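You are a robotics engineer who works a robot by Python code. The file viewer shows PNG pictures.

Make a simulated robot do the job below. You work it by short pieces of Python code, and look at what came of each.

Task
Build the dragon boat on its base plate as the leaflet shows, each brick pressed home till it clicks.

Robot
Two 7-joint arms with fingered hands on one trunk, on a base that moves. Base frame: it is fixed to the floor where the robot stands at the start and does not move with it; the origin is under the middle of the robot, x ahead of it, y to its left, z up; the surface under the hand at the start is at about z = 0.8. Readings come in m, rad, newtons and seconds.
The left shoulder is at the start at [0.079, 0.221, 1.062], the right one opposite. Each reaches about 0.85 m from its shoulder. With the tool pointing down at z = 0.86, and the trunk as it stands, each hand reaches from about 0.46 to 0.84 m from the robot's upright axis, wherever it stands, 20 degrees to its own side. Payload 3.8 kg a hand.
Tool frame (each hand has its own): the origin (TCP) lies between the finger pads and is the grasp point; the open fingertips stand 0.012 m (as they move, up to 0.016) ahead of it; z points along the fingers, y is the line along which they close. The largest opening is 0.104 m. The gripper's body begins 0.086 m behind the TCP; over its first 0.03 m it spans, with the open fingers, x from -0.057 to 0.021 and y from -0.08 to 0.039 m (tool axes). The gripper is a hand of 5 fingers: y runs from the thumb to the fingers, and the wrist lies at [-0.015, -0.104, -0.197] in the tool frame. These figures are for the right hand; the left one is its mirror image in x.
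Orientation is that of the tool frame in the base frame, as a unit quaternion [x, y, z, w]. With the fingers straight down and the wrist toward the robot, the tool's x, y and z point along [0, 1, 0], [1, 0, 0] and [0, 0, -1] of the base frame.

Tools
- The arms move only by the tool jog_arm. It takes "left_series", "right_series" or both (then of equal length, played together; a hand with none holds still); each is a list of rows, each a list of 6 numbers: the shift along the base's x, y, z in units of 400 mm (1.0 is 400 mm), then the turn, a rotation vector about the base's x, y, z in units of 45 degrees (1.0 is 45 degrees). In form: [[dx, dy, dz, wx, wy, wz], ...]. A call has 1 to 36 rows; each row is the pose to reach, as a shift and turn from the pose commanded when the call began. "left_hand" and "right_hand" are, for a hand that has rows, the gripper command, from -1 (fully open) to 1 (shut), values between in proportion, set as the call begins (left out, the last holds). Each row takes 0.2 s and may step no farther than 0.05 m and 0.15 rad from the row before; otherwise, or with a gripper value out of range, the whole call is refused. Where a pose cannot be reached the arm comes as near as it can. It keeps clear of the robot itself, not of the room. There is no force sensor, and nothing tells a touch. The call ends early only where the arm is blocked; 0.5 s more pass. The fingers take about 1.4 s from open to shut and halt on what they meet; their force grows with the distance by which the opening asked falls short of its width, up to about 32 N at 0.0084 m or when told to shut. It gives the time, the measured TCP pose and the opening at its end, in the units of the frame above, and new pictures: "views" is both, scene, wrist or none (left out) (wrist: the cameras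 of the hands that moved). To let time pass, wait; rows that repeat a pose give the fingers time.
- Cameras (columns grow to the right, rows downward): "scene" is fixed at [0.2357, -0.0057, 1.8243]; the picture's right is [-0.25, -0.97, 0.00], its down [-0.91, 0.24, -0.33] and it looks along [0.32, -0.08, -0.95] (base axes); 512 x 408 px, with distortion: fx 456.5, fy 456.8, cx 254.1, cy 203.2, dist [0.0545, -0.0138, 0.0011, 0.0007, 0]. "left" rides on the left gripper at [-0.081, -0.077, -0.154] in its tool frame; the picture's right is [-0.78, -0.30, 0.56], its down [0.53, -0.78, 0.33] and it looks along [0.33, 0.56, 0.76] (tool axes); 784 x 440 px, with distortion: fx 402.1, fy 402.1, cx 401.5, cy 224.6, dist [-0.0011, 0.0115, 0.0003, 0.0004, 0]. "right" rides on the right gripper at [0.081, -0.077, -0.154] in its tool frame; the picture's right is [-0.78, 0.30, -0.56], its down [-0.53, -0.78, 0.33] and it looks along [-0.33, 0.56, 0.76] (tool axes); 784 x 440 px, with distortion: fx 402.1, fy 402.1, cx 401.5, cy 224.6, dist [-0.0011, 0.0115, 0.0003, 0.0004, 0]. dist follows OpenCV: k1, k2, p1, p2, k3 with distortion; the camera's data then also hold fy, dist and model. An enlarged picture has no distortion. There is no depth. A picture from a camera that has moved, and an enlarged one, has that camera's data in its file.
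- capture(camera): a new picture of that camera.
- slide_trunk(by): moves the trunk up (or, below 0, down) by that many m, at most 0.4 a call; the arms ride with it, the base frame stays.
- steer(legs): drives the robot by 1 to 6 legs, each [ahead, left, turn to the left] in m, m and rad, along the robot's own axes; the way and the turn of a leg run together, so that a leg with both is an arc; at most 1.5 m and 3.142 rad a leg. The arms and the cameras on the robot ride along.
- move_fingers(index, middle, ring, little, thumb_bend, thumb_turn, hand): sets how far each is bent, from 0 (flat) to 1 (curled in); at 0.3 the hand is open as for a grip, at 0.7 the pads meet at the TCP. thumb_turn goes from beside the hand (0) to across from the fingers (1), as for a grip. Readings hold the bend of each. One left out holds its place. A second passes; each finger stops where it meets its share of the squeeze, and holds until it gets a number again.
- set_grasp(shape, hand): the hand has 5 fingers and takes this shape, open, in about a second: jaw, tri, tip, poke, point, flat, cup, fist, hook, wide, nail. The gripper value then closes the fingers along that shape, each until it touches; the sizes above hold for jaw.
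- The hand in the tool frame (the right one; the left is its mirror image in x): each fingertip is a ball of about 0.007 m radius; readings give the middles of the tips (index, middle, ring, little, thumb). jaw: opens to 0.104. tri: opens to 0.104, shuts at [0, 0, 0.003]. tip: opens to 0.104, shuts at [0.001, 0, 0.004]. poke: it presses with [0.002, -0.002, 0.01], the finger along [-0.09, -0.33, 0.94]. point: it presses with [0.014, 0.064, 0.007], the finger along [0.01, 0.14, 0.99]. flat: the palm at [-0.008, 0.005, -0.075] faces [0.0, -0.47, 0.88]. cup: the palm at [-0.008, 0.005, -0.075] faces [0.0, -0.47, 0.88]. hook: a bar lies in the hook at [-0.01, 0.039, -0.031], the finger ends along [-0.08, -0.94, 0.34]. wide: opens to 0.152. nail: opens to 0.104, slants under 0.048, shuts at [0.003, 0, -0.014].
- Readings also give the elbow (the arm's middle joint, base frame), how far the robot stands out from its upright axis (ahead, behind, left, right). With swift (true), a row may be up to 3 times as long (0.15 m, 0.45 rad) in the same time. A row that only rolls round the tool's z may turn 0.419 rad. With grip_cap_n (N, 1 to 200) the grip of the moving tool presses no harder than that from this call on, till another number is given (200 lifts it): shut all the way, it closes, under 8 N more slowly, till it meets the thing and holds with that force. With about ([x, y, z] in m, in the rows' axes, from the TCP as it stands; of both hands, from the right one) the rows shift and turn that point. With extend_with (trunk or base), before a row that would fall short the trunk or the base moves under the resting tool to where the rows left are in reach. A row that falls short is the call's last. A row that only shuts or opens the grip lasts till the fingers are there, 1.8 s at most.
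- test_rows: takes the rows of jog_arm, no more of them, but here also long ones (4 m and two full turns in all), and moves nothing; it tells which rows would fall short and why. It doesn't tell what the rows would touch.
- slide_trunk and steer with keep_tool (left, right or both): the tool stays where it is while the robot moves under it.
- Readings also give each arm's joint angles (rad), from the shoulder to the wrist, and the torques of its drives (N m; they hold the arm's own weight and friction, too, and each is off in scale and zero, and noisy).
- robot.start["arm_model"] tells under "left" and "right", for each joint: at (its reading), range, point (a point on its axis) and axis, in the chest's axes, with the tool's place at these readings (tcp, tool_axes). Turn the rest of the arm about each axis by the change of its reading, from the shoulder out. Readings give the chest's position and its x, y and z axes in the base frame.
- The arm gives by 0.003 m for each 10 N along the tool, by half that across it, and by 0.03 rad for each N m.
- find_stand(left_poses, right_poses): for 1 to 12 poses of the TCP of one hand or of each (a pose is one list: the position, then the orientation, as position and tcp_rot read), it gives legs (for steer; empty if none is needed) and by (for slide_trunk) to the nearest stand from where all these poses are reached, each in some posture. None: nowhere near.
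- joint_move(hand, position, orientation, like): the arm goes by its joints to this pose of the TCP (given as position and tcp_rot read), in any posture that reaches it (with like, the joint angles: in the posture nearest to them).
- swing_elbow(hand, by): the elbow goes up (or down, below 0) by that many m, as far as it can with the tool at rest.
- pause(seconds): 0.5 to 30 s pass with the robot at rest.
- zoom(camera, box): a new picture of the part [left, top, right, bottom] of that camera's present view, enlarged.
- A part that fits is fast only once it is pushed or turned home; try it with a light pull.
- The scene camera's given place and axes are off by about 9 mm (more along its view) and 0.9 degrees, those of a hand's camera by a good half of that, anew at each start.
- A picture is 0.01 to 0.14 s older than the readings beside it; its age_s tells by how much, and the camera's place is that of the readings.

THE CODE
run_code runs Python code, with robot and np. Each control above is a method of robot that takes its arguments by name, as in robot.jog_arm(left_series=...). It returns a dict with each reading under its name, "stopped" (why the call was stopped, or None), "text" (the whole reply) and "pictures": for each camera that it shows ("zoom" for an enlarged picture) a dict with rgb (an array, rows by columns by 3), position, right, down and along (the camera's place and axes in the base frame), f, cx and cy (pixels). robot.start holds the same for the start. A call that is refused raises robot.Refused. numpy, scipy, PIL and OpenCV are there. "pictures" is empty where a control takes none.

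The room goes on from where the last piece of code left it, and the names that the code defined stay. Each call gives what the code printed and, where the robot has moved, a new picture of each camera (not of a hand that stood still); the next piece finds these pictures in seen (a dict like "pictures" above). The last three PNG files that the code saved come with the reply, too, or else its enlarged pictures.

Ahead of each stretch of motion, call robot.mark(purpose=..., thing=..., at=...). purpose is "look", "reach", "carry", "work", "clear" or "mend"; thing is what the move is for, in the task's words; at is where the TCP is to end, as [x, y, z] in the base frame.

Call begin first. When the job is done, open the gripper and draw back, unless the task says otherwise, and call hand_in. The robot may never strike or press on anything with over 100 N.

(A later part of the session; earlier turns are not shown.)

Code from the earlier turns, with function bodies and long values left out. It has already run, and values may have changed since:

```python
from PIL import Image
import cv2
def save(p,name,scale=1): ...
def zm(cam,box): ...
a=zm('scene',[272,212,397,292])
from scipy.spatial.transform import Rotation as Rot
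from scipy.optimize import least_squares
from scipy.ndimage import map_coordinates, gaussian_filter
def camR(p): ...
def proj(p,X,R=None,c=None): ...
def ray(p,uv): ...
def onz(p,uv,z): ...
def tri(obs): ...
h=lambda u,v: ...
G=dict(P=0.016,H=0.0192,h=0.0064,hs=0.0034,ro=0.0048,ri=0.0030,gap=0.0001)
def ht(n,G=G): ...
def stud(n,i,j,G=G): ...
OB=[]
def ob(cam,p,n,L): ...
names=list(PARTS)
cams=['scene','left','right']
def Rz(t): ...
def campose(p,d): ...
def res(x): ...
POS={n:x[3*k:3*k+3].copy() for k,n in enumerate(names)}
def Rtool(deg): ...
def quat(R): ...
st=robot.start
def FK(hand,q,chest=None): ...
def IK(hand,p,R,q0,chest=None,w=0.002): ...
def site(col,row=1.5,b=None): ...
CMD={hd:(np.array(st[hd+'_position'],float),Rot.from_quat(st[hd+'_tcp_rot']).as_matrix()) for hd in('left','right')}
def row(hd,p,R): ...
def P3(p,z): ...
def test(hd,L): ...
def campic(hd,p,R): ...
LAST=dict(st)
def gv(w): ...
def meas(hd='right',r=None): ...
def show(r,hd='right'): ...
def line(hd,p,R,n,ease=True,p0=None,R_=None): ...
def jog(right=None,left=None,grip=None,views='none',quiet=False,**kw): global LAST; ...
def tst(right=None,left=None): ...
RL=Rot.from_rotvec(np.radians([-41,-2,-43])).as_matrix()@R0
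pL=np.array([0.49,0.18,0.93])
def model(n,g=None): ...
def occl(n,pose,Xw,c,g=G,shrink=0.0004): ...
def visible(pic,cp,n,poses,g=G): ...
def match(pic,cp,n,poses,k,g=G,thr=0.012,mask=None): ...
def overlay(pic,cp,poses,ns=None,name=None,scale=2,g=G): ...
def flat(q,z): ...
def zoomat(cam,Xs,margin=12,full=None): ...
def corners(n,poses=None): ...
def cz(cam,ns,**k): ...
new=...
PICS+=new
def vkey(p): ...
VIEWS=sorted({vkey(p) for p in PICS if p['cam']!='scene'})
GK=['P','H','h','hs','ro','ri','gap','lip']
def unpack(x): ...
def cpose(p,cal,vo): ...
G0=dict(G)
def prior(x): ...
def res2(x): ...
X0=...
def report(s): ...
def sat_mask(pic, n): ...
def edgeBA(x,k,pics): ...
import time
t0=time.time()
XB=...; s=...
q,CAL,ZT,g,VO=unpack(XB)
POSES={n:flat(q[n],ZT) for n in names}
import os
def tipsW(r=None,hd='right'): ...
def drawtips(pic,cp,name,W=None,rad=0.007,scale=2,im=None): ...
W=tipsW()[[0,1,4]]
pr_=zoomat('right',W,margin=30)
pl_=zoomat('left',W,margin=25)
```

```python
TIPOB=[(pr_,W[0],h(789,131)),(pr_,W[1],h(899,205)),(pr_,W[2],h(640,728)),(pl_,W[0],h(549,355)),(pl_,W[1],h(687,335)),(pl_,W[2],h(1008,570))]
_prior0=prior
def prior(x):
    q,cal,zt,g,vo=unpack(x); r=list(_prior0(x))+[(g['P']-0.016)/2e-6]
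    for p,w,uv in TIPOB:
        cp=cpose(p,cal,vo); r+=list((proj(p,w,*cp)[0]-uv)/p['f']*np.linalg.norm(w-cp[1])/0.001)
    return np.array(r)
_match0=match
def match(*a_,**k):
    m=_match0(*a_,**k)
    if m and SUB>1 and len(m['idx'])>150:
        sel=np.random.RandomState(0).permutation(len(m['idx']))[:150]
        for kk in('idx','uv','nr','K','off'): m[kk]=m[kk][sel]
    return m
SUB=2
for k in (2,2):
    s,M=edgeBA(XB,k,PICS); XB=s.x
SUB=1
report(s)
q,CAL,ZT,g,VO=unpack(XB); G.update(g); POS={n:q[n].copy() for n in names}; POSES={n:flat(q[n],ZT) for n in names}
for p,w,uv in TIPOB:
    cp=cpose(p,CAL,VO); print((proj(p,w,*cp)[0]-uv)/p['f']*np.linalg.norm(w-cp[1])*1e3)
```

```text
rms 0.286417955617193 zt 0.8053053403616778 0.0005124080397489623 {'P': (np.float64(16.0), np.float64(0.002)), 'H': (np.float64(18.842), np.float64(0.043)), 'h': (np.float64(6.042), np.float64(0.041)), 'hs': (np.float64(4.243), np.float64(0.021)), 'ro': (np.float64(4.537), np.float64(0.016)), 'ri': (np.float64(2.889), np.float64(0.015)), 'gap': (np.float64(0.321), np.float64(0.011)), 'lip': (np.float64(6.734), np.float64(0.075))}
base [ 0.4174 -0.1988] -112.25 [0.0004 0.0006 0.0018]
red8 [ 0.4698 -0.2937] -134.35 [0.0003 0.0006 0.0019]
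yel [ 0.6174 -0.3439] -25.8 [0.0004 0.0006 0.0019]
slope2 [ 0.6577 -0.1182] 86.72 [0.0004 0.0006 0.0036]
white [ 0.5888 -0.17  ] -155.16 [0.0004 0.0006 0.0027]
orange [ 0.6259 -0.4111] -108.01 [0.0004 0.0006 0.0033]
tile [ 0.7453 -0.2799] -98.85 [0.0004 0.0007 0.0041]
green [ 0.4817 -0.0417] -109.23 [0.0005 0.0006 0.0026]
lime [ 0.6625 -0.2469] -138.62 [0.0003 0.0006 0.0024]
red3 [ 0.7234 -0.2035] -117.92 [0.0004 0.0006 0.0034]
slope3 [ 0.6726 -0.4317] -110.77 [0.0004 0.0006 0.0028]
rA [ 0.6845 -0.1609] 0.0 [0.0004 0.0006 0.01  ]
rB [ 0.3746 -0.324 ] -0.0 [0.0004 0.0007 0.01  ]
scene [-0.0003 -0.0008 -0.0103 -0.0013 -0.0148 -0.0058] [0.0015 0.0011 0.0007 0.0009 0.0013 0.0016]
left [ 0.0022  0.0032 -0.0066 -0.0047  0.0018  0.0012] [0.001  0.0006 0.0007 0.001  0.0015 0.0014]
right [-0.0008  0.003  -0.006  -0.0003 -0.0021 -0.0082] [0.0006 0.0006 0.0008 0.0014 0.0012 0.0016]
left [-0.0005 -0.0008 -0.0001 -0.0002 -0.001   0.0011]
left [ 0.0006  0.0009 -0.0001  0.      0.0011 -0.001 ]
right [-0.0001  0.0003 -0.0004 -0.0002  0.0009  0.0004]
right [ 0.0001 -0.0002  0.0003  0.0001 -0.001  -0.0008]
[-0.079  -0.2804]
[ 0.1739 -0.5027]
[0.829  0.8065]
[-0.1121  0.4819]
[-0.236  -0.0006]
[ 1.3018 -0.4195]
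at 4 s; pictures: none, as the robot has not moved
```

```python
yw=np.degrees(POS['red8'][2])+90
pg=P3(POS['red8'],ZT+0.018)+[-0.0004,0,0]; Rg=Rtool(yw)
robot.mark(purpose='reach',thing='red 2x8 brick',at=list(map(float,pg)))
r=jog(line('right',pg,Rg,5))
r=jog([(pg,Rg)],grip=1.0,views='both')
```

```text
t 5.3 stopped None pos [ 0.4704 -0.2933  0.8222] err mm [ 1.   0.4 -1.1] rot err deg [-0.26  0.02 -0.22] gap 0.0551
   q [-0.419, 2.166, 0.44, 2.302, 1.072, -1.276, 2.059] tau [8.35, 5.38, 6.31, -2.07, -0.88, -0.19, -0.09] chest [0.0418, -0.0, 1.0714]
   tips [[0.0079, 0.0343, 0.0033], [-0.0094, 0.0349, 0.0031], [-0.0254, -0.0075, -0.0553], [-0.0366, -0.0083, -0.0608], [-0.0005, -0.0362, 0.0023]] bend [0.49, 0.48, 0.95, 0.96, 0.49, 1.0]
t 7.2 stopped None pos [ 0.4703 -0.2933  0.8224] err mm [ 0.9  0.4 -0.9] rot err deg [-0.15  0.06 -0.22] gap 0.022
   q [-0.419, 2.166, 0.44, 2.302, 1.072, -1.276, 2.058] tau [7.85, 6.42, 6.48, -2.18, -0.98, -0.18, -0.07] chest [0.0418, -0.0, 1.0714]
   tips [[0.0088, 0.0186, 0.0042], [-0.0084, 0.019, 0.0042], [-0.0249, -0.0072, -0.0587], [-0.0367, -0.0085, -0.066], [0.0002, -0.0211, 0.0038]] bend [0.61, 0.61, 0.98, 0.99, 0.59, 1.0]
at 7 s; pictures: scene, right
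```

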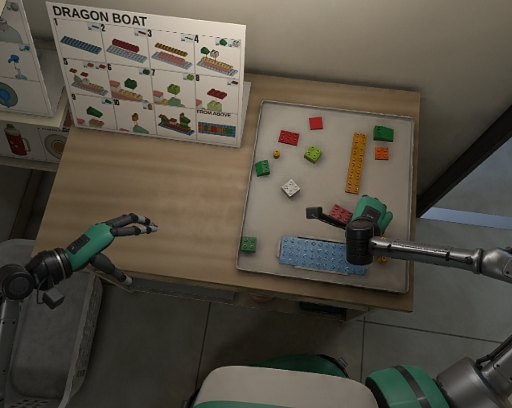

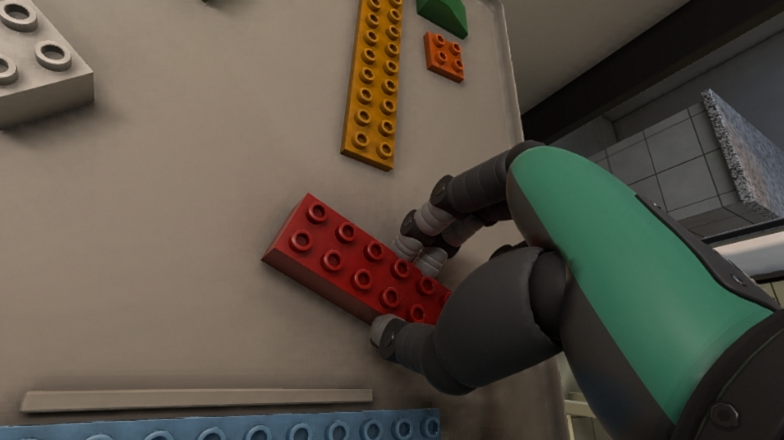

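```python
FULL={}
def full(cam):
    p=robot.capture(camera=cam)['pictures'][cam]; p['cam']=cam; FULL[cam]=p; return p
def zoomat(cam,Xs,margin=12,fullp=None):
    fullp=fullp or full(cam); uv=proj(fullp,Xs,*campose(fullp,CAL[cam])); hh,ww=fullp['rgb'].shape[:2]
    l=uv.min(0)-margin;u=uv.max(0)+margin; c_=(l+u)/2; sc=min(1,max((u-l)[0]/ww,(u-l)[1]/hh,1/6)); hw=np.array([ww,hh])*sc/2
    c_=np.clip(c_,hw,np.array([ww,hh])-hw)
    p=zm(cam,[int(round(v)) for v in np.r_[c_-hw,c_+hw]]); p['cam']=cam; p['t']=LAST['t']; return p
W=tipsW()[[0,1,4]]
pr_=zoomat('right',np.r_[W,corners('red8')[:4]],margin=20); pl_=zoomat('left',corners('red8'),margin=10)
drawtips(pr_,campose(pr_,CAL['right']),'a.png',im=overlay(pr_,campose(pr_,CAL['right']),POSES)); drawtips(pl_,cpose(pl_,CAL,VO),'b.png',im=overlay(pl_,cpose(pl_,CAL,VO),POSES))
print(pl_['position'])
```

```text
[0.414  0.2803 1.0757]
at 7 s; pictures: a.png, b.png
```

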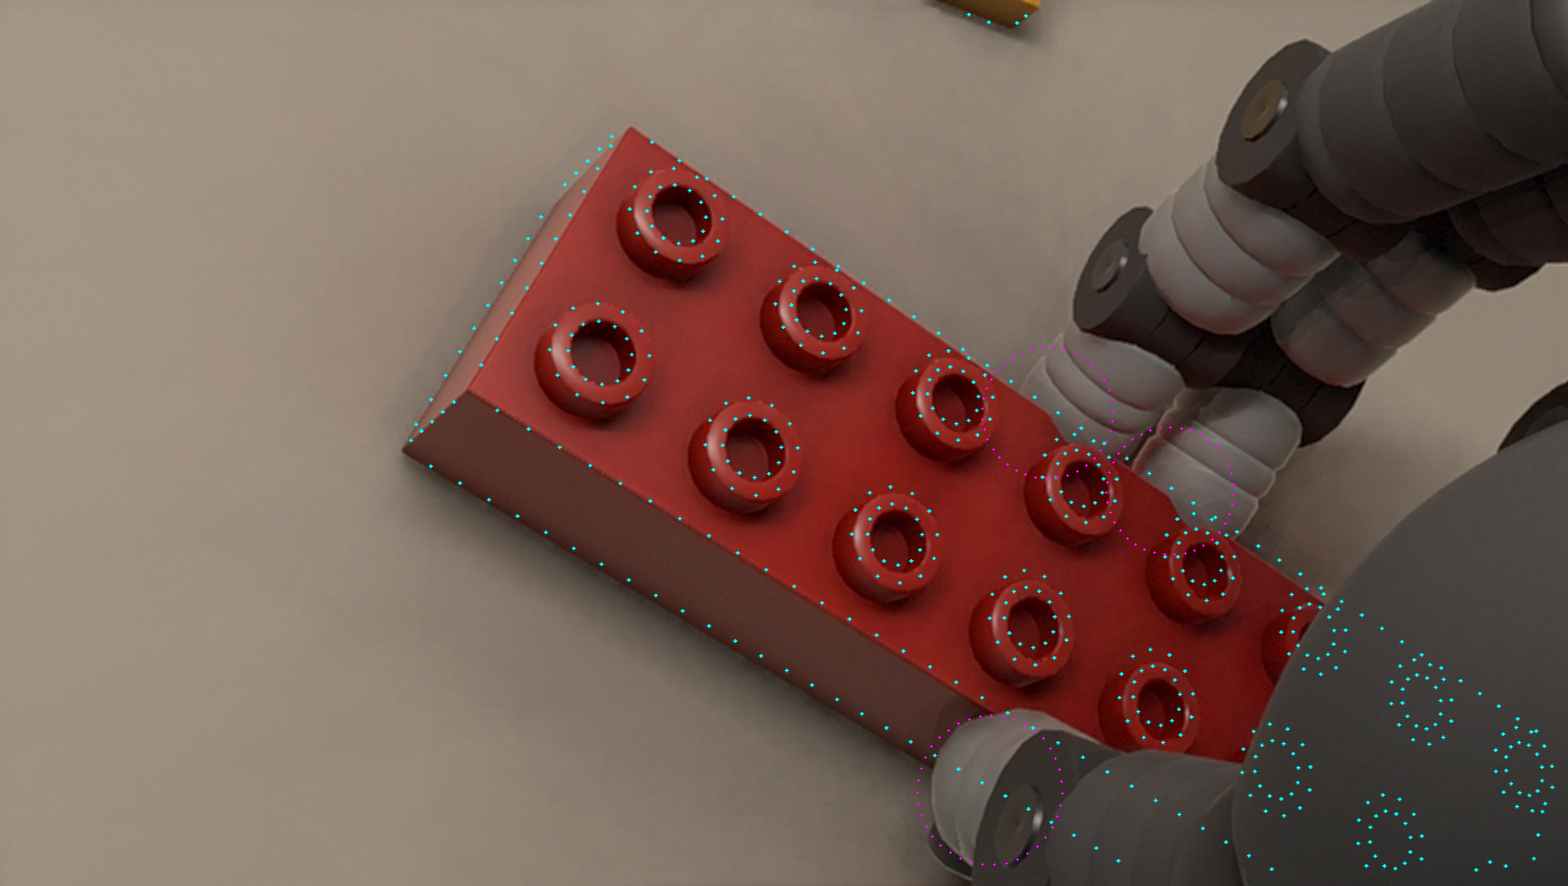

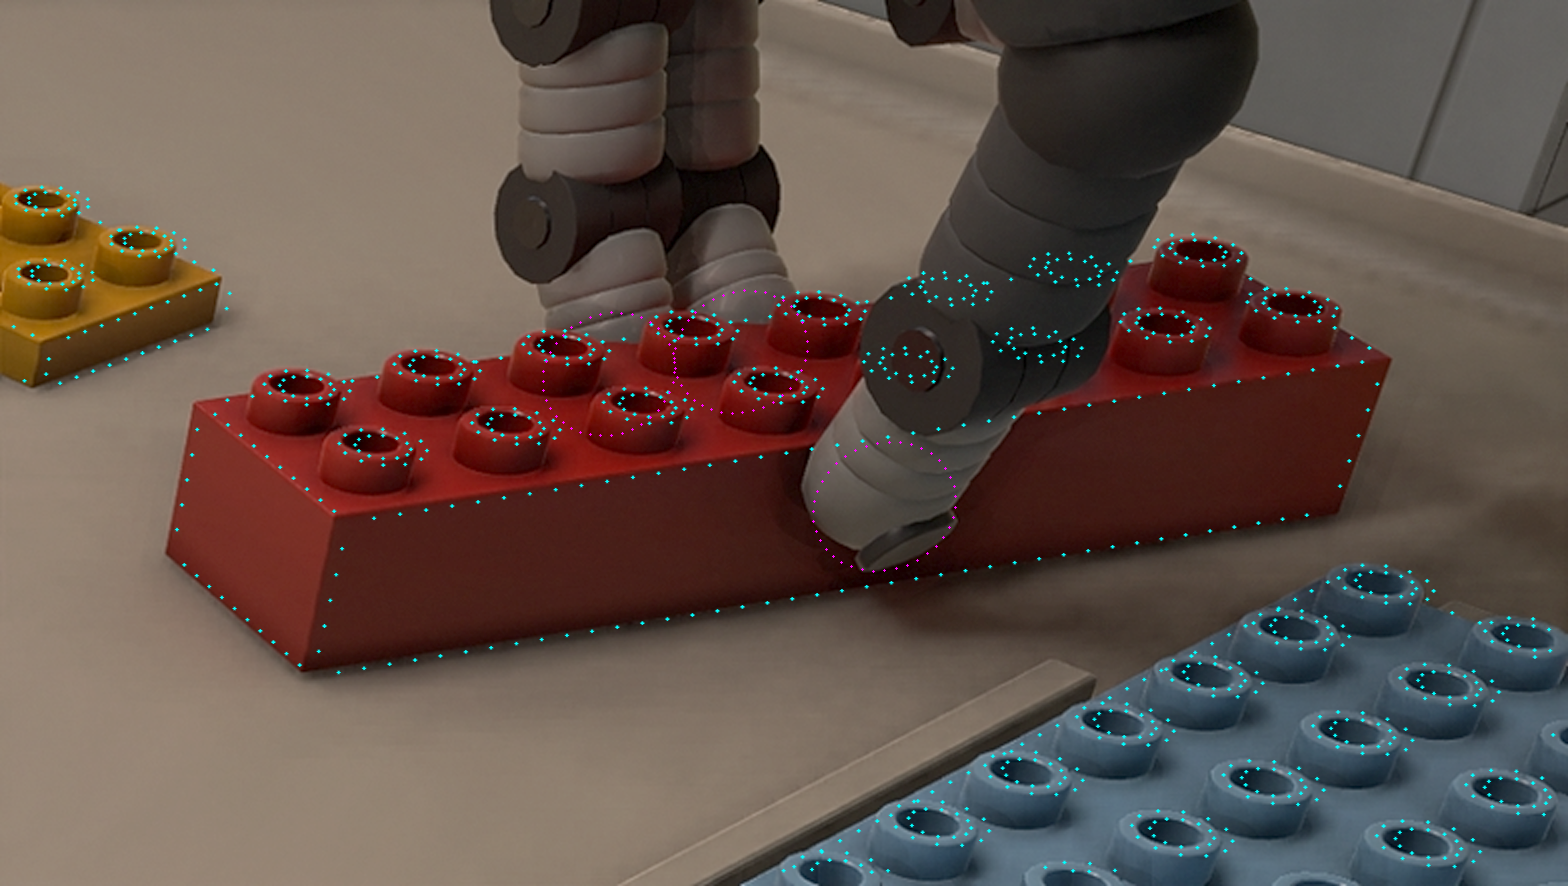

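```python
_MC={}
_model0=model
def model(n,g=None):
    if g is not None and g is not G: return _model0(n,g)
    if n not in _MC: _MC[n]=_model0(n,G)
    return _MC[n]
HB,HP=0.0192,0.0064
SLOT={'base':(5.5,1.5,0),'red8':(5.5,1.5,HP),'yel':(5.5,1.5,HP+HB),'slope2':(1.5,1.5,2*HP+HB),'white':(4.5,1.5,2*HP+HB),'orange':(0.5,1.5,2*HP+2*HB),'tile':(4.5,1.5,2*HP+2*HB),
 'green':(8.5,1.5,2*HP+HB),'lime':(8.5,1.5,2*HP+2*HB),'red3':(9,1.5,2*HP+3*HB),'slope3':(9,1.5,3*HP+3*HB),'rA':(8,2,3*HP+4*HB),'rB':(8,1,3*HP+4*HB)}
def slotv(n): c_,r_,z_=SLOT[n]; return np.array([(c_-5.5)*0.016,(r_-1.5)*0.016,z_])
BUILT=['base']
def sync(poses):
    R,t=poses['base']
    for n in BUILT: poses[n]=(R,t+R@slotv(n))
def target(n,poses=None):
    R,t=(poses or POSES)['base']; return R,t+R@slotv(n)
def pyr(p,s):
    if s==1: return p
    k='pyr%d'%s
    if k not in p:
        hh,ww=p['rgb'].shape[:2]; im=cv2.resize(p['rgb'][:hh//s*s,:ww//s*s],(ww//s,hh//s),interpolation=cv2.INTER_AREA)
        p[k]=dict(rgb=im,f=p['f']/s,cx=(p['cx']+.5)/s-.5,cy=(p['cy']+.5)/s-.5,cam=p['cam'],position=p['position'],right=p['right'],down=p['down'],along=p['along'])
    return p[k]
def cmask(p,n):
    if ('m',n) not in p: p[('m',n)]=sat_mask(p,n)
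    return p[('m',n)]
CP={'left':cpose(new[0],CAL,VO),'scene':campose(a,CAL['scene'])}
def skew(v): 
    Z=np.zeros(len(v)); return np.stack([np.stack([Z,-v[:,2],v[:,1]],1),np.stack([v[:,2],Z,-v[:,0]],1),np.stack([-v[:,1],v[:,0],Z],1)],1)
def upd(P_,d): return (Rot.from_rotvec(d[3:]).as_matrix()@P_[0],P_[1]+d[:3])
def dif(A,B): return np.r_[A[1]-B[1],Rot.from_matrix(A[0]@B[0].T).as_rotvec()]
def track(pics,poses,free,cps=None,levels=(6,6,4,4,2,2,1,1),verbose=True,skip=()):
    # free: part -> 6 sigmas ; 'base' moves all that is BUILT
    poses=dict(poses); cs=sorted({p['cam'] for p in pics}); cp0={}
    for cn in cs:
        p=[p for p in pics if p['cam']==cn][0]
        cp0[cn]=CP['scene'] if cn=='scene' else (CP['left'] if cn=='left' and np.linalg.norm(campose(p,CAL[cn])[1]-CP['left'][1])<0.004 else campose(p,CAL[cn]))
    cp=dict(cp0); cp.update(cps or {}); keys=cs+list(free); p0=dict(poses)
    sig={'scene':[1e-4]*3+[1e-4]*3,'left':[5e-4]*3+[1e-3]*3,'right':[7e-4]*3+[2e-3]*3}; sig.update(free)
    for lv in levels:
        M=[]
        for pf in pics:
            mm=pf['f']/np.linalg.norm(poses['base'][1]-cp[pf['cam']][1])/1000
            s=max(1,min(lv,int(round(lv*mm/8)))); p=pyr(pf,s); c_=cp[p['cam']]
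            for n in poses:
                if n in skip or (n,p['cam']) in skip: continue
                uv=proj(p,corners(n,poses),*c_); hh,ww=p['rgb'].shape[:2]
                if uv[:,0].max()<0 or uv[:,0].min()>ww or uv[:,1].max()<0 or uv[:,1].min()>hh: continue
                m=_match0(p,c_,n,poses,4 if lv>2 else (3 if lv==2 else 2),G,mask=cmask(p,n))
                if m and len(m['idx'])>4: M.append((p,m))
        for it in range(5):
            A=np.zeros((6*len(keys),)*2); b_=np.zeros(6*len(keys)); stat={}
            for p,m in M:
                n=m['n']; Rc,c_=cp[p['cam']]; R,t=poses[n]; Xw=model(n)[0][m['idx']]@R.T+t; Y=(Xw-c_)@Rc
                uv=Y[:,:2]/Y[:,2:]*p['f']+[p['cx'],p['cy']]; e=((uv-m['uv'])*m['nr']).sum(1)
                gY=np.c_[m['nr'],-(m['nr']*Y[:,:2]).sum(1)/Y[:,2]]*p['f']/Y[:,2:]; gW=gY@Rc.T
                J=np.zeros((len(e),6*len(keys))); k=keys.index(p['cam']); J[:,6*k:6*k+6]=-np.c_[gW,np.cross(Xw-c_,gW)]
                bd=n if n in free else ('base' if n in BUILT else n)
                if bd in free: k=keys.index(bd); J[:,6*k:6*k+6]=np.c_[gW,np.cross(Xw-poses[bd][1],gW)]
                sc=0.6 if it>1 else 1.5
                w=np.where(m['K']==0,1,np.where(m['K']==1,0.4,0.25 if lv<=2 else 0.05))/(1+(e/sc)**2)/(1.0**2)
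                A+=J.T@(J*w[:,None]); b_+=J.T@(w*e); k=(p['cam'],n); s0=stat.get(k,(0,0)); stat[k]=(s0[0]+int((abs(e)<1).sum()),s0[1]+m['nvis'])
            for k,kk in enumerate(keys):
                d=dif(cp[kk],cp0[kk]) if kk in cs else dif(poses[kk],p0[kk]); w=1/np.array(sig[kk])**2
                A[6*k:6*k+6,6*k:6*k+6]+=np.diag(w); b_[6*k:6*k+6]+=w*d
            dx=-np.linalg.solve(A,b_)
            for k,kk in enumerate(keys):
                if kk in cs: cp[kk]=upd(cp[kk],dx[6*k:6*k+6])
                else: poses[kk]=upd(poses[kk],dx[6*k:6*k+6])
            R,t=poses['base']
            for n in BUILT:
                if n not in free: poses[n]=(R,t+R@slotv(n))
    sd=np.sqrt(np.diag(np.linalg.inv(A)))
    if verbose:
        print('inliers',{k[0][0]+':'+k[1]:'%d/%d'%v for k,v in stat.items()})
        for k,kk in enumerate(keys):
            d=dif(cp[kk],cp0[kk]) if kk in cs else dif(poses[kk],p0[kk])
            print('  ',kk,'moved mm',(d[:3]*1e3).round(2),'deg',np.degrees(d[3:]).round(2),'sd',(sd[6*k:6*k+3]*1e3).round(2),np.degrees(sd[6*k+3:6*k+6]).round(2))
    return poses,cp
FREE6=[3e-3]*3+[0.06]*3; FLAT=[2e-3,2e-3,2e-5,1e-4,1e-4,0.02]
def rel(n,poses,sym=None):
    Rt,tt=target(n,poses); R,t=poses[n]; d=Rt.T@(t-tt); rv=np.degrees(Rot.from_matrix(Rt.T@R).as_rotvec())
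    print(n,'vs slot (along,across,up) mm',(d*1e3).round(2),'roll,pitch,yaw deg',rv.round(2)); return d,rv
t0=time.time()
pics=[pr_,pl_,cz('right',['yel','orange']),cz('left',['white','slope2','lime','tile','red3']),cz('left',['base']),cz('right',['white'])]
ps,cp=track(pics,POSES,{'red8':FREE6,'base':FLAT}); print(time.time()-t0)
overlay(pr_,cp['right'],ps,name='a.png'); overlay(pl_,cp['left'],ps,name='b.png')
```

```text
inliers {'r:red8': '392/427', 'l:base': '1642/1668', 'l:red8': '533/581', 'l:yel': '529/570', 'r:yel': '504/518', 'r:orange': '144/153', 'r:slope3': '46/47', 'l:slope2': '114/117', 'l:white': '131/134', 'l:orange': '108/117', 'l:tile': '66/66', 'l:lime': '144/155', 'l:red3': '195/206', 'l:slope3': '22/22', 'l:rA': '45/46', 'l:green': '61/64', 'l:rB': '32/43', 'r:white': '73/81'}
   left moved mm [-0.35 -0.45  0.53] deg [0.18 0.02 0.01] sd [0.15 0.1  0.15] [0.01 0.01 0.01]
   right moved mm [ 0.39 -0.31 -1.09] deg [ 0.01 -0.02 -0.02] sd [0.15 0.12 0.1 ] [0.03 0.04 0.02]
   red8 moved mm [-1.27  1.19  0.47] deg [ 0.75  0.98 -1.22] sd [0.05 0.09 0.06] [0.08 0.07 0.05]
   base moved mm [0.06 0.04 0.  ] deg [-0.   -0.   -0.02] sd [0.05 0.09 0.02] [0.01 0.01 0.02]
15.99273943901062
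at 7 s; pictures: a.png, b.png
```

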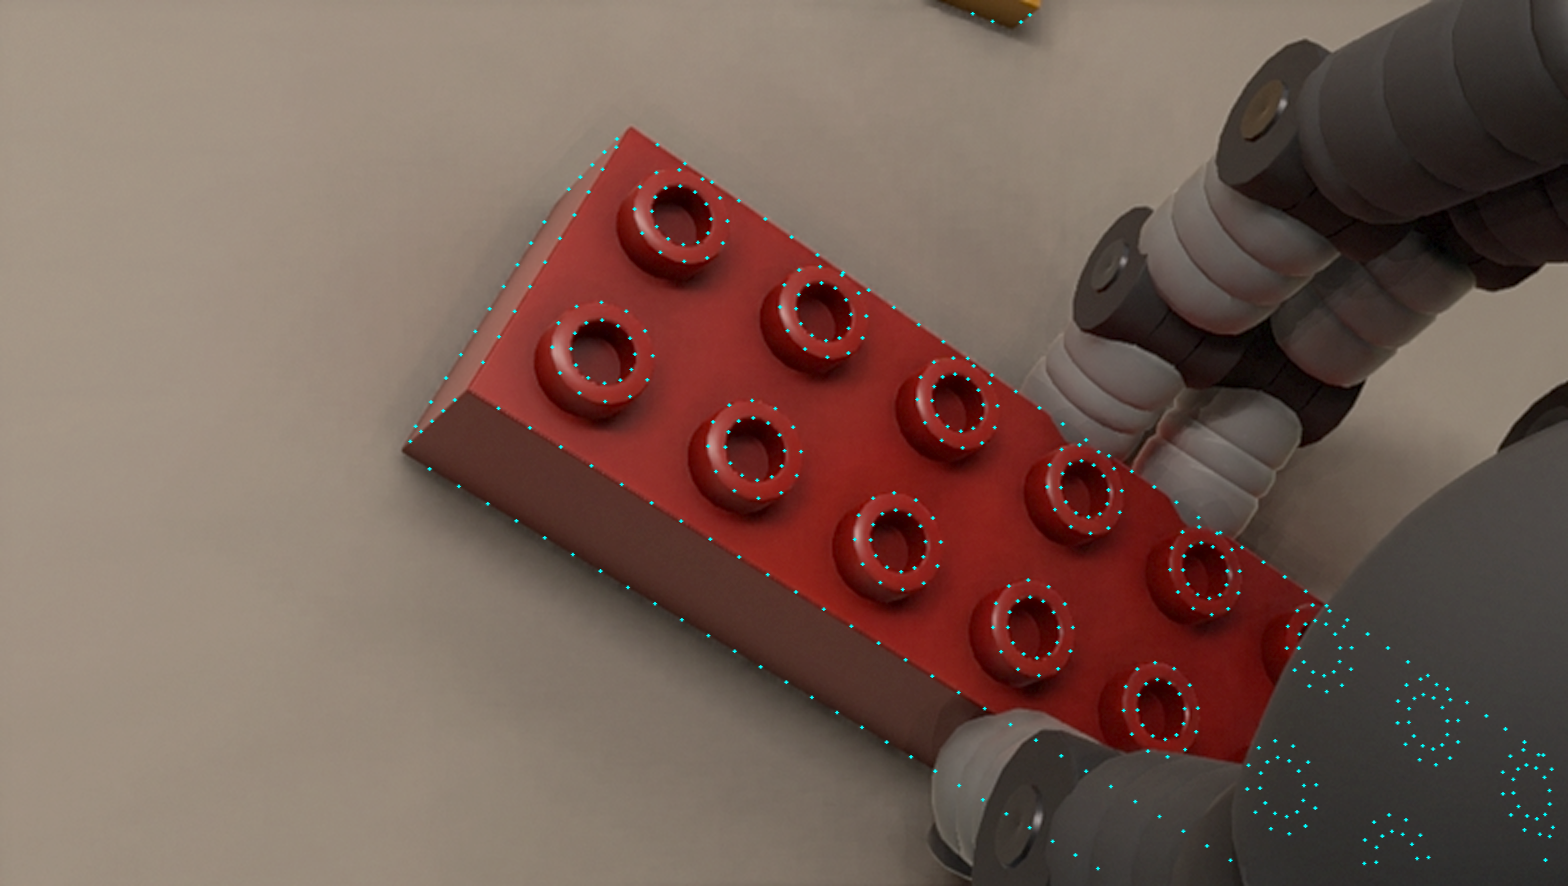

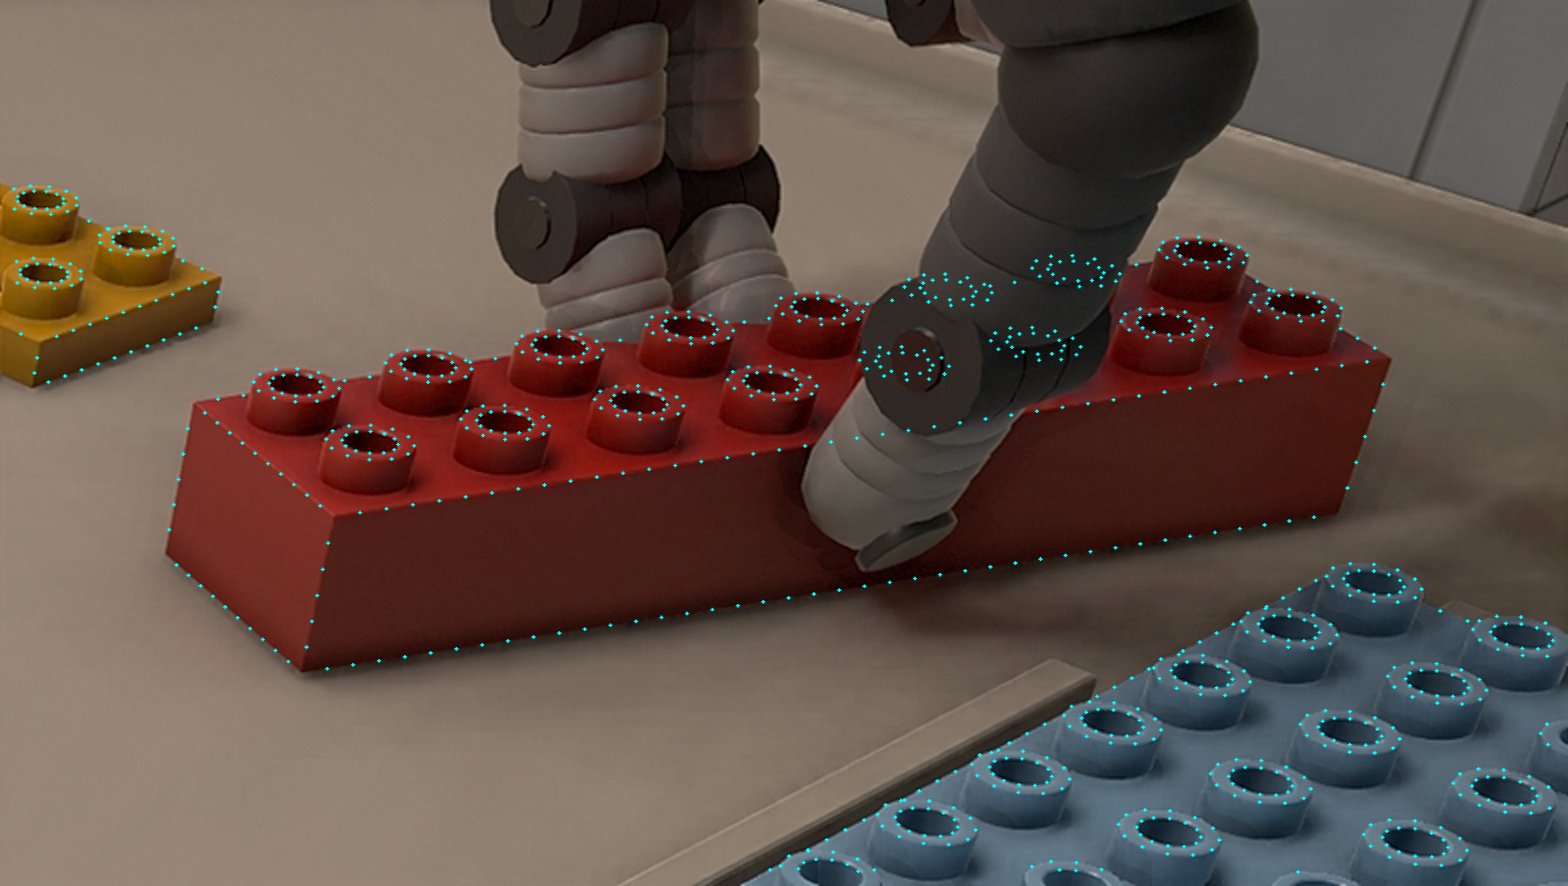

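```python
POSES=ps; CP['left']=cp['left']
def ss(u): u=np.clip(u,0,1); return u*u*(3-2*u)
def arc(p1,R1,zc,n,a_=0.15,b_=0.12,up=0.35,dn=0.35,rv=None,hd='right',start=None,bulge=None):
    p0,R_=start or CMD[hd]; p1=np.array(p1,float); rv=Rot.from_matrix(R1@R_.T).as_rotvec() if rv is None else rv; out=[]
    for k in range(1,n+1):
        u=k/n; v=np.clip((u-a_)/(1-a_-b_),0,1); s=0.4*v+0.6*ss(v)
        p=p0+(p1-p0)*s
        if bulge is not None: p=p+np.array(bulge)*4*s*(1-s)
        p[2]=p0[2]+(zc-p0[2])*np.sin(np.clip(u/up,0,1)*np.pi/2)**1.5+(p1[2]-zc)*ss((u-(1-dn))/dn)
        out.append((p,Rot.from_rotvec(rv*s).as_matrix()@R_))
    out[-1]=(p1,R1); return out
def cmd_for(n,des,cur=None):
    R,t=cur or POSES[n]; D=des[0]@R.T; pc,Rc=CMD['right']; return des[1]+D@(pc-t),D@Rc
def above(n,dz,flip=0):
    R,t=target(n); return R@Rz(np.radians(flip)),t+[0,0,dz]
def look(n,extra=(),free=None,show_=True,guess=None,rightwide=True):
    global POSES
    if guess is not None: POSES[n]=guess
    C_=corners(n); fr=full('right'); fl=full('left')
    pics=[zoomat('right',C_,margin=35,fullp=fr),zoomat('left',C_,margin=12,fullp=fl),zoomat('left',corners('base'),margin=5,fullp=fl)]
    if rightwide:
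        p=zm('right',[0,0,520,440]); p['cam']='right'; pics.append(p)
    loose=[m for m in names if m not in BUILT and m!=n and m not in('rB','green')]
    if loose: pics.append(zoomat('left',np.concatenate([corners(m) for m in loose]),margin=5,fullp=fl))
    pics+=list(extra)
    ps,cp=track(pics,POSES,free or {n:FREE6,'base':FLAT})
    POSES=ps; CP['left']=cp['left']; CP['right']=cp['right']; globals()['LP']=pics
    if show_: overlay(pics[0],cp['right'],ps,name='a.png',scale=1.5); overlay(pics[1],cp['left'],ps,name='b.png',scale=1.5)
    return rel(n,ps)
des=above('red8',0.0085); p1,R1=cmd_for('red8',des)
L=arc(p1,R1,CMD['right'][0][2]+0.03,10)
if tst(L):
    robot.mark(purpose='carry',thing='red 2x8 brick',at=list(map(float,p1)))
    r=jog(L); look('red8',guess=des)
```

```text
right hand would fall short: row 8, 9, 10 (row 8: joint 4 at its end (1 is at the shoulder); short by 0.016 m and 0.052 rad; the last pose is in reach with the trunk moved by 0.05 m; with extend_with the robot looks for a place from which the rows are in reach)
at 7 s; pictures: scene
```

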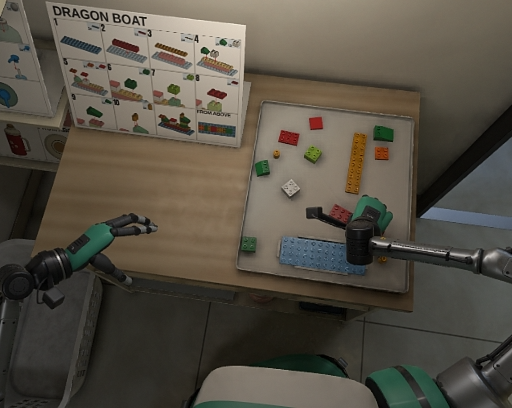

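```python
def pose7(p,R): return [float(v) for v in np.r_[p,quat(R)]]
K_={'hull':(P3(site(5.5),.825),-21),'head':(P3(site(8.5),.93),-22.3),'neck':(P3(site(8.5),.855),-22.3),'tail':(P3(site(0.8),.87),-22.3),'tailrev':(P3(site(1.3),.85),157.7),
'yel':(P3(POS['yel'],.815),64.2),'orange':(P3(POS['orange'],.815),72),'orange2':(P3(POS['orange'],.815),-18),'tile':(P3(POS['tile'],.815),-9),'slope3':(P3(POS['slope3'],.82),-21),'green':(P3(POS['green'],.82),-19),'red3':(P3(POS['red3'],.815),-28),'slope2':(P3(POS['slope2'],.82),-3)}
for sel in (['hull','head','neck','tail'],['hull','head','neck','tail','tailrev','yel','tile','slope3','green','red3','orange2'],['hull','yel'],['hull','head','neck','tile','slope3','red3'],['hull','neck','tile','slope3','red3']):
    print(sel,robot.find_stand(right_poses=[pose7(K_[k][0],Rtool(K_[k][1])) for k in sel])['text'])
for k,(p,yw) in K_.items():
    w=p+Rtool(yw)@[-0.015,-0.104,-0.197]; print(k,w,np.linalg.norm(w-[0.079,-0.221,1.062]).round(3))
m=st['arm_model']['right']
for q4 in(0.035,0.3,0.6,2.3,2.51):
    ds=[]
    for q5 in np.linspace(-2.8,2.8,15):
        qq=np.array(LAST['right_joint angles']);qq[3]=q4;qq[4]=q5;p,R,pts=FK('right',qq); ds.append(np.linalg.norm(p+R@[-0.015,-0.104,-0.197]-pts[1]))
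    print(q4,min(ds),max(ds))
```

```text
['hull', 'head', 'neck', 'tail'] legs: []
by: 0.1
['hull', 'head', 'neck', 'tail', 'tailrev', 'yel', 'tile', 'slope3', 'green', 'red3', 'orange2'] legs: [[0.0, -0.225, 0.0], [0.0, 0.0, 0.262]]
by: 0.0
['hull', 'yel'] legs: [[0.0, -0.15, 0.0]]
by: -0.1
['hull', 'head', 'neck', 'tile', 'slope3', 'red3'] legs: [[0.15, 0.225, 0.0], [0.0, 0.0, 0.524]]
by: 0.0
['hull', 'neck', 'tile', 'slope3', 'red3'] legs: [[0.075, 0.0, 0.0], [0.0, 0.0, 1.047]]
by: 0.2
hull [ 0.315  -0.1756  1.022 ] 0.244
head [ 0.2973 -0.2177  1.127 ] 0.228
neck [ 0.2973 -0.2177  1.052 ] 0.219
tail [ 0.344  -0.1037  1.067 ] 0.29
tailrev [ 0.5448 -0.1622  1.047 ] 0.47
yel [ 0.5857 -0.4441  1.012 ] 0.556
orange [ 0.608  -0.5146  1.012 ] 0.607
orange2 [ 0.5223 -0.3932  1.012 ] 0.478
tile [ 0.6402 -0.2785  1.012 ] 0.566
slope3 [ 0.5702 -0.4084  1.017 ] 0.528
green [ 0.3785 -0.022   1.017 ] 0.362
red3 [ 0.6245 -0.1679  1.012 ] 0.55
slope2 [ 0.5531 -0.1277  1.017 ] 0.485
0.035 0.6210538971916932 0.6210709457121548
0.3 0.6219565985759603 0.6221026545636372
0.6 0.6098706243932734 0.6101597274805755
2.3 0.30866494279997986 0.30956105061886174
2.51 0.25076003723652623 0.25169264574833733
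at 7 s; pictures: scene
```

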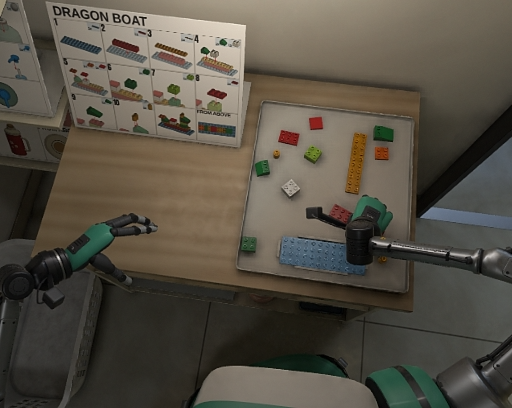

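```python
def seqtest(sh,keys):
    L=[]
    for k in keys:
        p,yw=K_[k]; L+=[(P3(p,max(0.88,p[2]+0.02))-sh,Rtool(yw)),(p-sh,Rtool(yw))]
    Ll=[(pL-sh,RL)]*len(L)
    try: t=robot.test_rows(right_series=[row('right',p,R) for p,R in L],left_series=[row('left',p,R) for p,R in Ll])['text'].split('\n')[0]
    except Exception as e: t=str(e)
    print('  ',keys,t[:230])
K_.update(mid=(P3(site(2),.9)+[0.08,0,0],75),white=(P3(POS['white'],.82),24.8),cab=(P3(site(4.5),.855),-22.3),lime=(P3(POS['lime'],.82),-48.6),horn=(P3(site(8),.93),67.7),rB=(P3(POS['rB'],.82),67.7),rA=(P3(POS['rA'],.82),40))
for sh in ([-0.03,-0.10,0],[-0.035,-0.07,0]):
    sh=np.array(sh); print(sh)
    seqtest(sh,['hull','yel','hull','slope2','mid','tailrev','mid','white','cab'])
    seqtest(sh,['cab','orange','tail','tile','cab','green','neck'])
    seqtest(sh,['neck','lime','neck','red3','head','slope3','head','rA','horn','rB','horn'])
```

```text
[-0.03 -0.1   0.  ]
   ['hull', 'yel', 'hull', 'slope2', 'mid', 'tailrev', 'mid', 'white', 'cab'] right hand would fall short: row 7, 8, 9, 11, 12, 13 (row 7: joint 1, 2 at its end (1 is at the shoulder); short by 0.139 m and 0.175 rad; another posture of the arm reaches the last pose; with extend_with the robot looks for a pl
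   ['cab', 'orange', 'tail', 'tile', 'cab', 'green', 'neck'] right hand would fall short: row 5, 6, 7, 8, 9, 11, 12, 13 (row 5: joint 1, 2 at its end (1 is at the shoulder); short by 0.022 m and 0.105 rad; another posture of the arm reaches the last pose; with extend_with the robot looks fo
   ['neck', 'lime', 'neck', 'red3', 'head', 'slope3', 'head', 'rA', 'horn', 'rB', 'horn'] right hand would fall short: row 3, 4, 5, 7, 8, 9, 15, 16, 17 (row 3: joint 1, 2 at its end (1 is at the shoulder); short by 0.079 m and 0.122 rad; another posture of the arm reaches the last pose; with extend_with the robot looks
[-0.035 -0.07   0.   ]
   ['hull', 'yel', 'hull', 'slope2', 'mid', 'tailrev', 'mid', 'white', 'cab'] right hand would fall short: row 7, 8, 9, 11, 12, 13 (row 7: joint 1, 2 at its end (1 is at the shoulder); short by 0.093 m and 0.105 rad; another posture of the arm reaches the last pose; with extend_with the robot looks for a pl
   ['cab', 'orange', 'tail', 'tile', 'cab', 'green', 'neck'] right hand would fall short: row 7, 8, 9, 11, 12, 13 (row 7: joint 1, 2 at its end (1 is at the shoulder); short by 0.082 m and 0.052 rad; another posture of the arm reaches the last pose; with extend_with the robot looks for a pl
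   ['neck', 'lime', 'neck', 'red3', 'head', 'slope3', 'head', 'rA', 'horn', 'rB', 'horn'] right hand would fall short: row 3, 4, 5, 7, 8, 9, 15, 16, 17 (row 3: joint 1, 2 at its end (1 is at the shoulder); short by 0.053 m and 0.087 rad; another posture of the arm reaches the last pose; with extend_with the robot looks
at 7 s; pictures: scene
```

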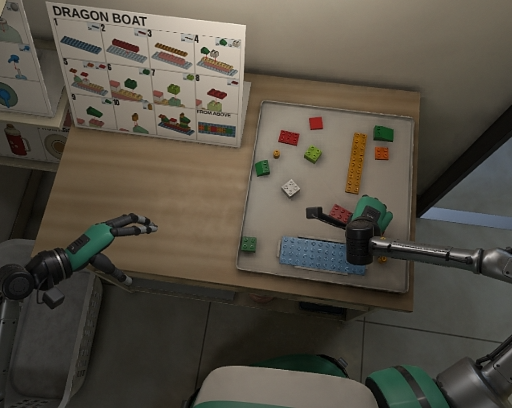

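```python
m=st['arm_model']['right']; AX=np.array(m['axis']);AX/=np.linalg.norm(AX,axis=1)[:,None];PT=np.array(m['point']);AT=np.array(m['at']);LO,HI=np.array(m['range']).T
def rod(a_,t):
    K=np.array([[0,-a_[2],a_[1]],[a_[2],0,-a_[0]],[-a_[1],a_[0],0]]); return np.eye(3)+np.sin(t)*K+(1-np.cos(t))*K@K
def FKJ(q,C,c0):
    R=C.copy();t=c0.copy();P_=[];A_=[]
    for i in range(7):
        P_.append(R@PT[i]+t);A_.append(R@AX[i]); Ri=rod(AX[i],q[i]-AT[i]); t=t+R@(PT[i]-Ri@PT[i]);R=R@Ri
    p=R@m['tcp']+t; P_=np.array(P_);A_=np.array(A_)
    return p,R@np.array(m['tool_axes']).T,np.r_[np.cross(A_,p-P_).T,A_.T],P_
def solve(q,p,R,C,c0,it=30):
    q=q.copy()
    for i in range(it):
        pp,RR,J,P_=FKJ(q,C,c0); e=np.r_[p-pp,Rot.from_matrix(R@RR.T).as_rotvec()]
        if np.linalg.norm(e)<2e-4: return q,J,P_
        d=J.T@np.linalg.solve(J@J.T+1e-5*np.eye(6),e); q+=d*min(1,0.5/np.abs(d).max())
    return None
C0=np.array(LAST['chest axes']).T; c00=np.array(LAST['chest position'])
def manifold(p,R,sh,q0):
    c0=c00+sh; s=solve(np.array(q0),p,R,C0,c0,100)
    if s is None: return []
    out=[]
    for sg in(1,-1):
        q,J,P_=s; nprev=None; seg=[]
        for k in range(70):
            nv=np.linalg.svd(J)[2][-1]; nv=nv*(sg if nprev is None else np.sign(nv@nprev)); nprev=nv
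            r_=solve(q+0.08*nv,p,R,C0,c0)
            if r_ is None: break
            q,J,P_=r_; qq=(q+np.pi)%(2*np.pi)-np.pi; seg.append((qq,P_[3]-sh,np.minimum(qq-LO,HI-qq)))
        out=seg[::-1] if sg==1 else out+seg
    return out
for sh in ([-0.045,0,0],[-0.03,-0.10,0]):
    print(sh)
    for k in ['hull','neck','head','tail','green','slope2','tile','tailrev']:
        p,yw=K_[k]; o=manifold(p,Rtool(yw),np.array(sh),[0.8,0.8,-0.3,1.8,0.7,-1.5,0.5 if yw<90 else -1.7]); ok=[v for v in o if v[2].min()>0 and v[0][1]<1.57]
        if not ok: print(k,'none'); continue
        bb=max(ok,key=lambda v:v[2].min()); lo_=min(ok,key=lambda v:v[1][2]); hi_=max(ok,key=lambda v:v[1][2])
        print(k,'best',bb[0].round(2),bb[1].round(2),'| low',lo_[0].round(2),lo_[1].round(2),'| hi',hi_[1].round(2))
print(LAST['right_elbow'])
```

```text
[-0.045, 0, 0]
hull best [ 0.33 -0.26 -0.1   2.39 -0.51 -1.82  0.11] [ 0.13 -0.14  0.78] | low [ 0.37 -0.01 -0.16  2.39 -0.32 -1.92  0.33] [ 0.14 -0.21  0.78] | hi [ 0.24 -0.43  1.19]
neck best [ 0.42 -0.34  0.06  2.47 -0.54 -1.9  -0.1 ] [ 0.16 -0.13  0.8 ] | low [ 0.41 -0.09  0.01  2.47 -0.34 -1.99  0.12] [ 0.16 -0.19  0.78] | hi [ 0.17 -0.49  1.14]
head best [ 1.04  1.11 -0.5   2.44  0.92 -1.93  1.27] [ 0.2  -0.48  0.98] | low [ 0.96  1.04 -0.42  2.44  0.86 -1.99  1.22] [ 0.21 -0.47  0.96] | hi [ 0.16 -0.49  1.16]
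tail best [ 1.81  0.84 -1.55  2.22  0.94 -1.7   1.72] [ 0.3  -0.42  1.06] | low [ 0.57 -0.22 -0.31  2.22 -0.56 -2.01  0.33] [ 0.2  -0.15  0.8 ] | hi [ 0.25 -0.31  1.28]
green best [ 2.08  0.46 -1.96  1.95  1.05 -1.41  1.92] [ 0.35 -0.33  1.12] | low [ 0.61 -0.19 -0.49  1.95 -0.49 -1.87  0.6 ] [ 0.21 -0.15  0.81] | hi [ 0.29 -0.2   1.26]
slope2 best [ 1.78  0.52 -1.64  1.31  1.02 -1.08  1.01] [ 0.35 -0.34  1.05] | low [ 1.03 -0.12 -0.13  1.31 -0.14 -1.47  0.2 ] [ 0.3  -0.18  0.88] | hi [ 0.35 -0.27  1.17]
tile best [ 1.83  0.4  -1.88  0.61  1.55 -0.81  0.47] [ 0.36 -0.31  1.06] | low [ 1.41  0.09  0.04  0.61 -0.05 -1.13  0.07] [ 0.36 -0.25  0.97] | hi [ 0.37 -0.21  1.09]
tailrev best [ 2.12  0.56 -2.07  1.4   2.46 -1.61 -2.09] [ 0.33 -0.35  1.13] | low [ 1.49  0.57 -1.13  1.4   1.89 -2.   -1.82] [ 0.33 -0.36  0.99] | hi [ 0.33 -0.31  1.19]
[-0.03, -0.1, 0]
hull best [ 1.61  0.77 -1.52  2.32  0.78 -1.8   1.83] [ 0.31 -0.4   1.02] | low [ 0.4  -0.08 -0.5   2.32 -0.53 -1.98  0.53] [ 0.15 -0.18  0.78] | hi [ 0.26 -0.25  1.29]
neck best [ 1.35  0.9  -1.17  2.45  0.74 -1.93  1.66] [ 0.27 -0.43  0.98] | low [ 0.34 -0.25 -0.36  2.45 -0.68 -1.98  0.24] [ 0.13 -0.14  0.79] | hi [ 0.24 -0.34  1.28]
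head best [ 1.78  0.92 -1.29  2.42  1.1  -1.92  1.73] [ 0.28 -0.44  1.06] | low [ 1.62  0.89 -1.14  2.42  1.03 -2.    1.68] [ 0.28 -0.43  1.03] | hi [ 0.2  -0.39  1.27]
tail best [ 2.19  0.44 -1.89  2.08  1.21 -1.55  2.04] [ 0.34 -0.32  1.15] | low [ 0.55 -0.37 -0.55  2.08 -0.75 -2.01  0.49] [ 0.19 -0.1   0.82] | hi [ 0.22 -0.16  1.31]
green best [ 2.05  0.13 -1.91  1.74  1.14 -1.47  2.  ] [ 0.37 -0.23  1.12] | low [ 0.67 -0.35 -0.67  1.74 -0.58 -1.88  0.78] [ 0.21 -0.1   0.83] | hi [ 0.26 -0.09  1.26]
slope2 best [ 1.74  0.29 -1.59  1.24  0.94 -1.19  1.13] [ 0.37 -0.28  1.04] | low [ 1.04 -0.28 -0.23  1.24 -0.27 -1.46  0.36] [ 0.3  -0.13  0.89] | hi [ 0.35 -0.2   1.17]
tile best [ 1.74  0.36 -1.6   0.81  1.13 -0.98  0.76] [ 0.36 -0.3   1.04] | low [ 1.3  -0.07 -0.02  0.81 -0.16 -1.24  0.23] [ 0.35 -0.2   0.94] | hi [ 0.37 -0.26  1.11]
tailrev best [ 1.99  0.39 -1.86  1.36  2.4  -1.57 -1.88] [ 0.36 -0.3   1.1 ] | low [ 1.43  0.32 -1.04  1.36  1.78 -1.99 -1.64] [ 0.35 -0.29  0.97] | hi [ 0.35 -0.26  1.18]
[0.2078, -0.4575, 1.1832]
at 7 s; pictures: none, as the robot has not moved
```

```python
HELD=dif  # placeholder
pc,Rc=CMD['right']; GR=(Rc.T@POSES['red8'][0],Rc.T@(POSES['red8'][1]-pc))
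robot.mark(purpose='carry',thing='red 2x8 brick',at=list(map(float,p1)))
r=jog(line('right',pc+[0,0,0.03],Rc,4))
r=robot.steer(legs=[[-0.032,-0.085,0.0]],keep_tool='both'); LAST=r; print(r['text']); show(r); show(r,'left')
```

```text
t 8.6 stopped None pos [ 0.4701 -0.2921  0.8541] err mm [0.7 1.6 0.8] rot err deg [-0.26  0.02 -0.22] gap 0.0214
   q [-0.333, 2.143, 0.457, 2.313, 1.15, -1.318, 1.99] tau [7.97, 5.97, 6.49, -2.8, -0.95, -0.2, -0.09] chest [0.0418, -0.0, 1.0714]
   tips [[0.0088, 0.0186, 0.0042], [-0.0084, 0.019, 0.0042], [-0.0248, -0.0054, -0.0663], [-0.0366, -0.0064, -0.071], [-0.0005, -0.021, 0.0029]] bend [0.61, 0.61, 1.0, 1.0, 0.59, 1.0]
t: 11.3
left_position: [0.4912, 0.183, 0.9296]
left_tcp_rot: [0.867, 0.361, -0.23, 0.256]
left_finger_gap: 0.1038
left_shape: jaw
left_bend: [0.3, 0.3, 0.3, 0.3, 0.3, 0.97]
left_fingertips: [[-0.0058, 0.0579, 0.0026], [0.0106, 0.0586, 0.0042], [0.0277, 0.0605, -0.0006], [0.0436, 0.057, -0.019], [0.0003, -0.0594, 0.0019]]
left_joint angles: [0.805, 1.087, -0.284, 1.576, 2.122, -1.326, -0.372]
left_joint torques: [11.5, 7.4, 6.56, 2.73, 0.96, 0.62, 0.28]
left_elbow: [0.1488, 0.3925, 0.9572]
right_position: [0.4707, -0.2904, 0.852]
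right_tcp_rot: [0.922, 0.386, -0.001, 0.001]
right_finger_gap: 0.0214
right_shape: tri
right_bend: [0.61, 0.61, 1.0, 1.0, 0.59, 1.0]
right_fingertips: [[0.0088, 0.0186, 0.0042], [-0.0084, 0.019, 0.0042], [-0.0248, -0.0054, -0.0663], [-0.0366, -0.0064, -0.071], [0.0013, -0.0209, 0.0028]]
right_joint angles: [-0.552, 2.475, 0.695, 2.157, 1.309, -1.307, 2.154]
right_joint torques: [9.95, 2.04, 6.18, -3.16, -1.01, -0.21, -0.08]
right_elbow: [0.2361, -0.4717, 1.2142]
trunk travel left (down, up): [-0.15, 0.306]
robot x, y, heading: [-0.0314, -0.0863, 0.003]
stands out: [0.605, 0.351, 0.544, 0.461]
chest position: [0.0092, -0.0836, 1.0733]
chest axes: [[0.9702, 0.0002, -0.2424], [-0.0001, 1.0, 0.0002], [0.2424, -0.0002, 0.9702]]
t 11.3 stopped None pos [ 0.4707 -0.2904  0.852 ] err mm [ 1.3  3.3 -1.3] rot err deg [-0.15  0.06 -0.22] gap 0.0214
   q [-0.552, 2.475, 0.695, 2.157, 1.309, -1.307, 2.154] tau [9.95, 2.04, 6.18, -3.16, -1.01, -0.21, -0.08] chest [0.0092, -0.0836, 1.0733]
   tips [[0.0088, 0.0186, 0.0042], [-0.0084, 0.019, 0.0042], [-0.0248, -0.0054, -0.0663], [-0.0366, -0.0064, -0.071], [0.0013, -0.0209, 0.0028]] bend [0.61, 0.61, 1.0, 1.0, 0.59, 1.0]
t 11.3 stopped None pos [0.4912 0.183  0.9296] err mm [ 1.2  3.  -0.4] rot err deg [-0.24 -0.07  0.14] gap 0.1038
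   q [0.805, 1.087, -0.284, 1.576, 2.122, -1.326, -0.372] tau [11.5, 7.4, 6.56, 2.73, 0.96, 0.62, 0.28] chest [0.0092, -0.0836, 1.0733]
   tips [[-0.0058, 0.0579, 0.0026], [0.0106, 0.0586, 0.0042], [0.0277, 0.0605, -0.0006], [0.0436, 0.057, -0.019], [0.0003, -0.0594, 0.0019]] bend [0.3, 0.3, 0.3, 0.3, 0.3, 0.97]
at 11 s; pictures: scene, right
```

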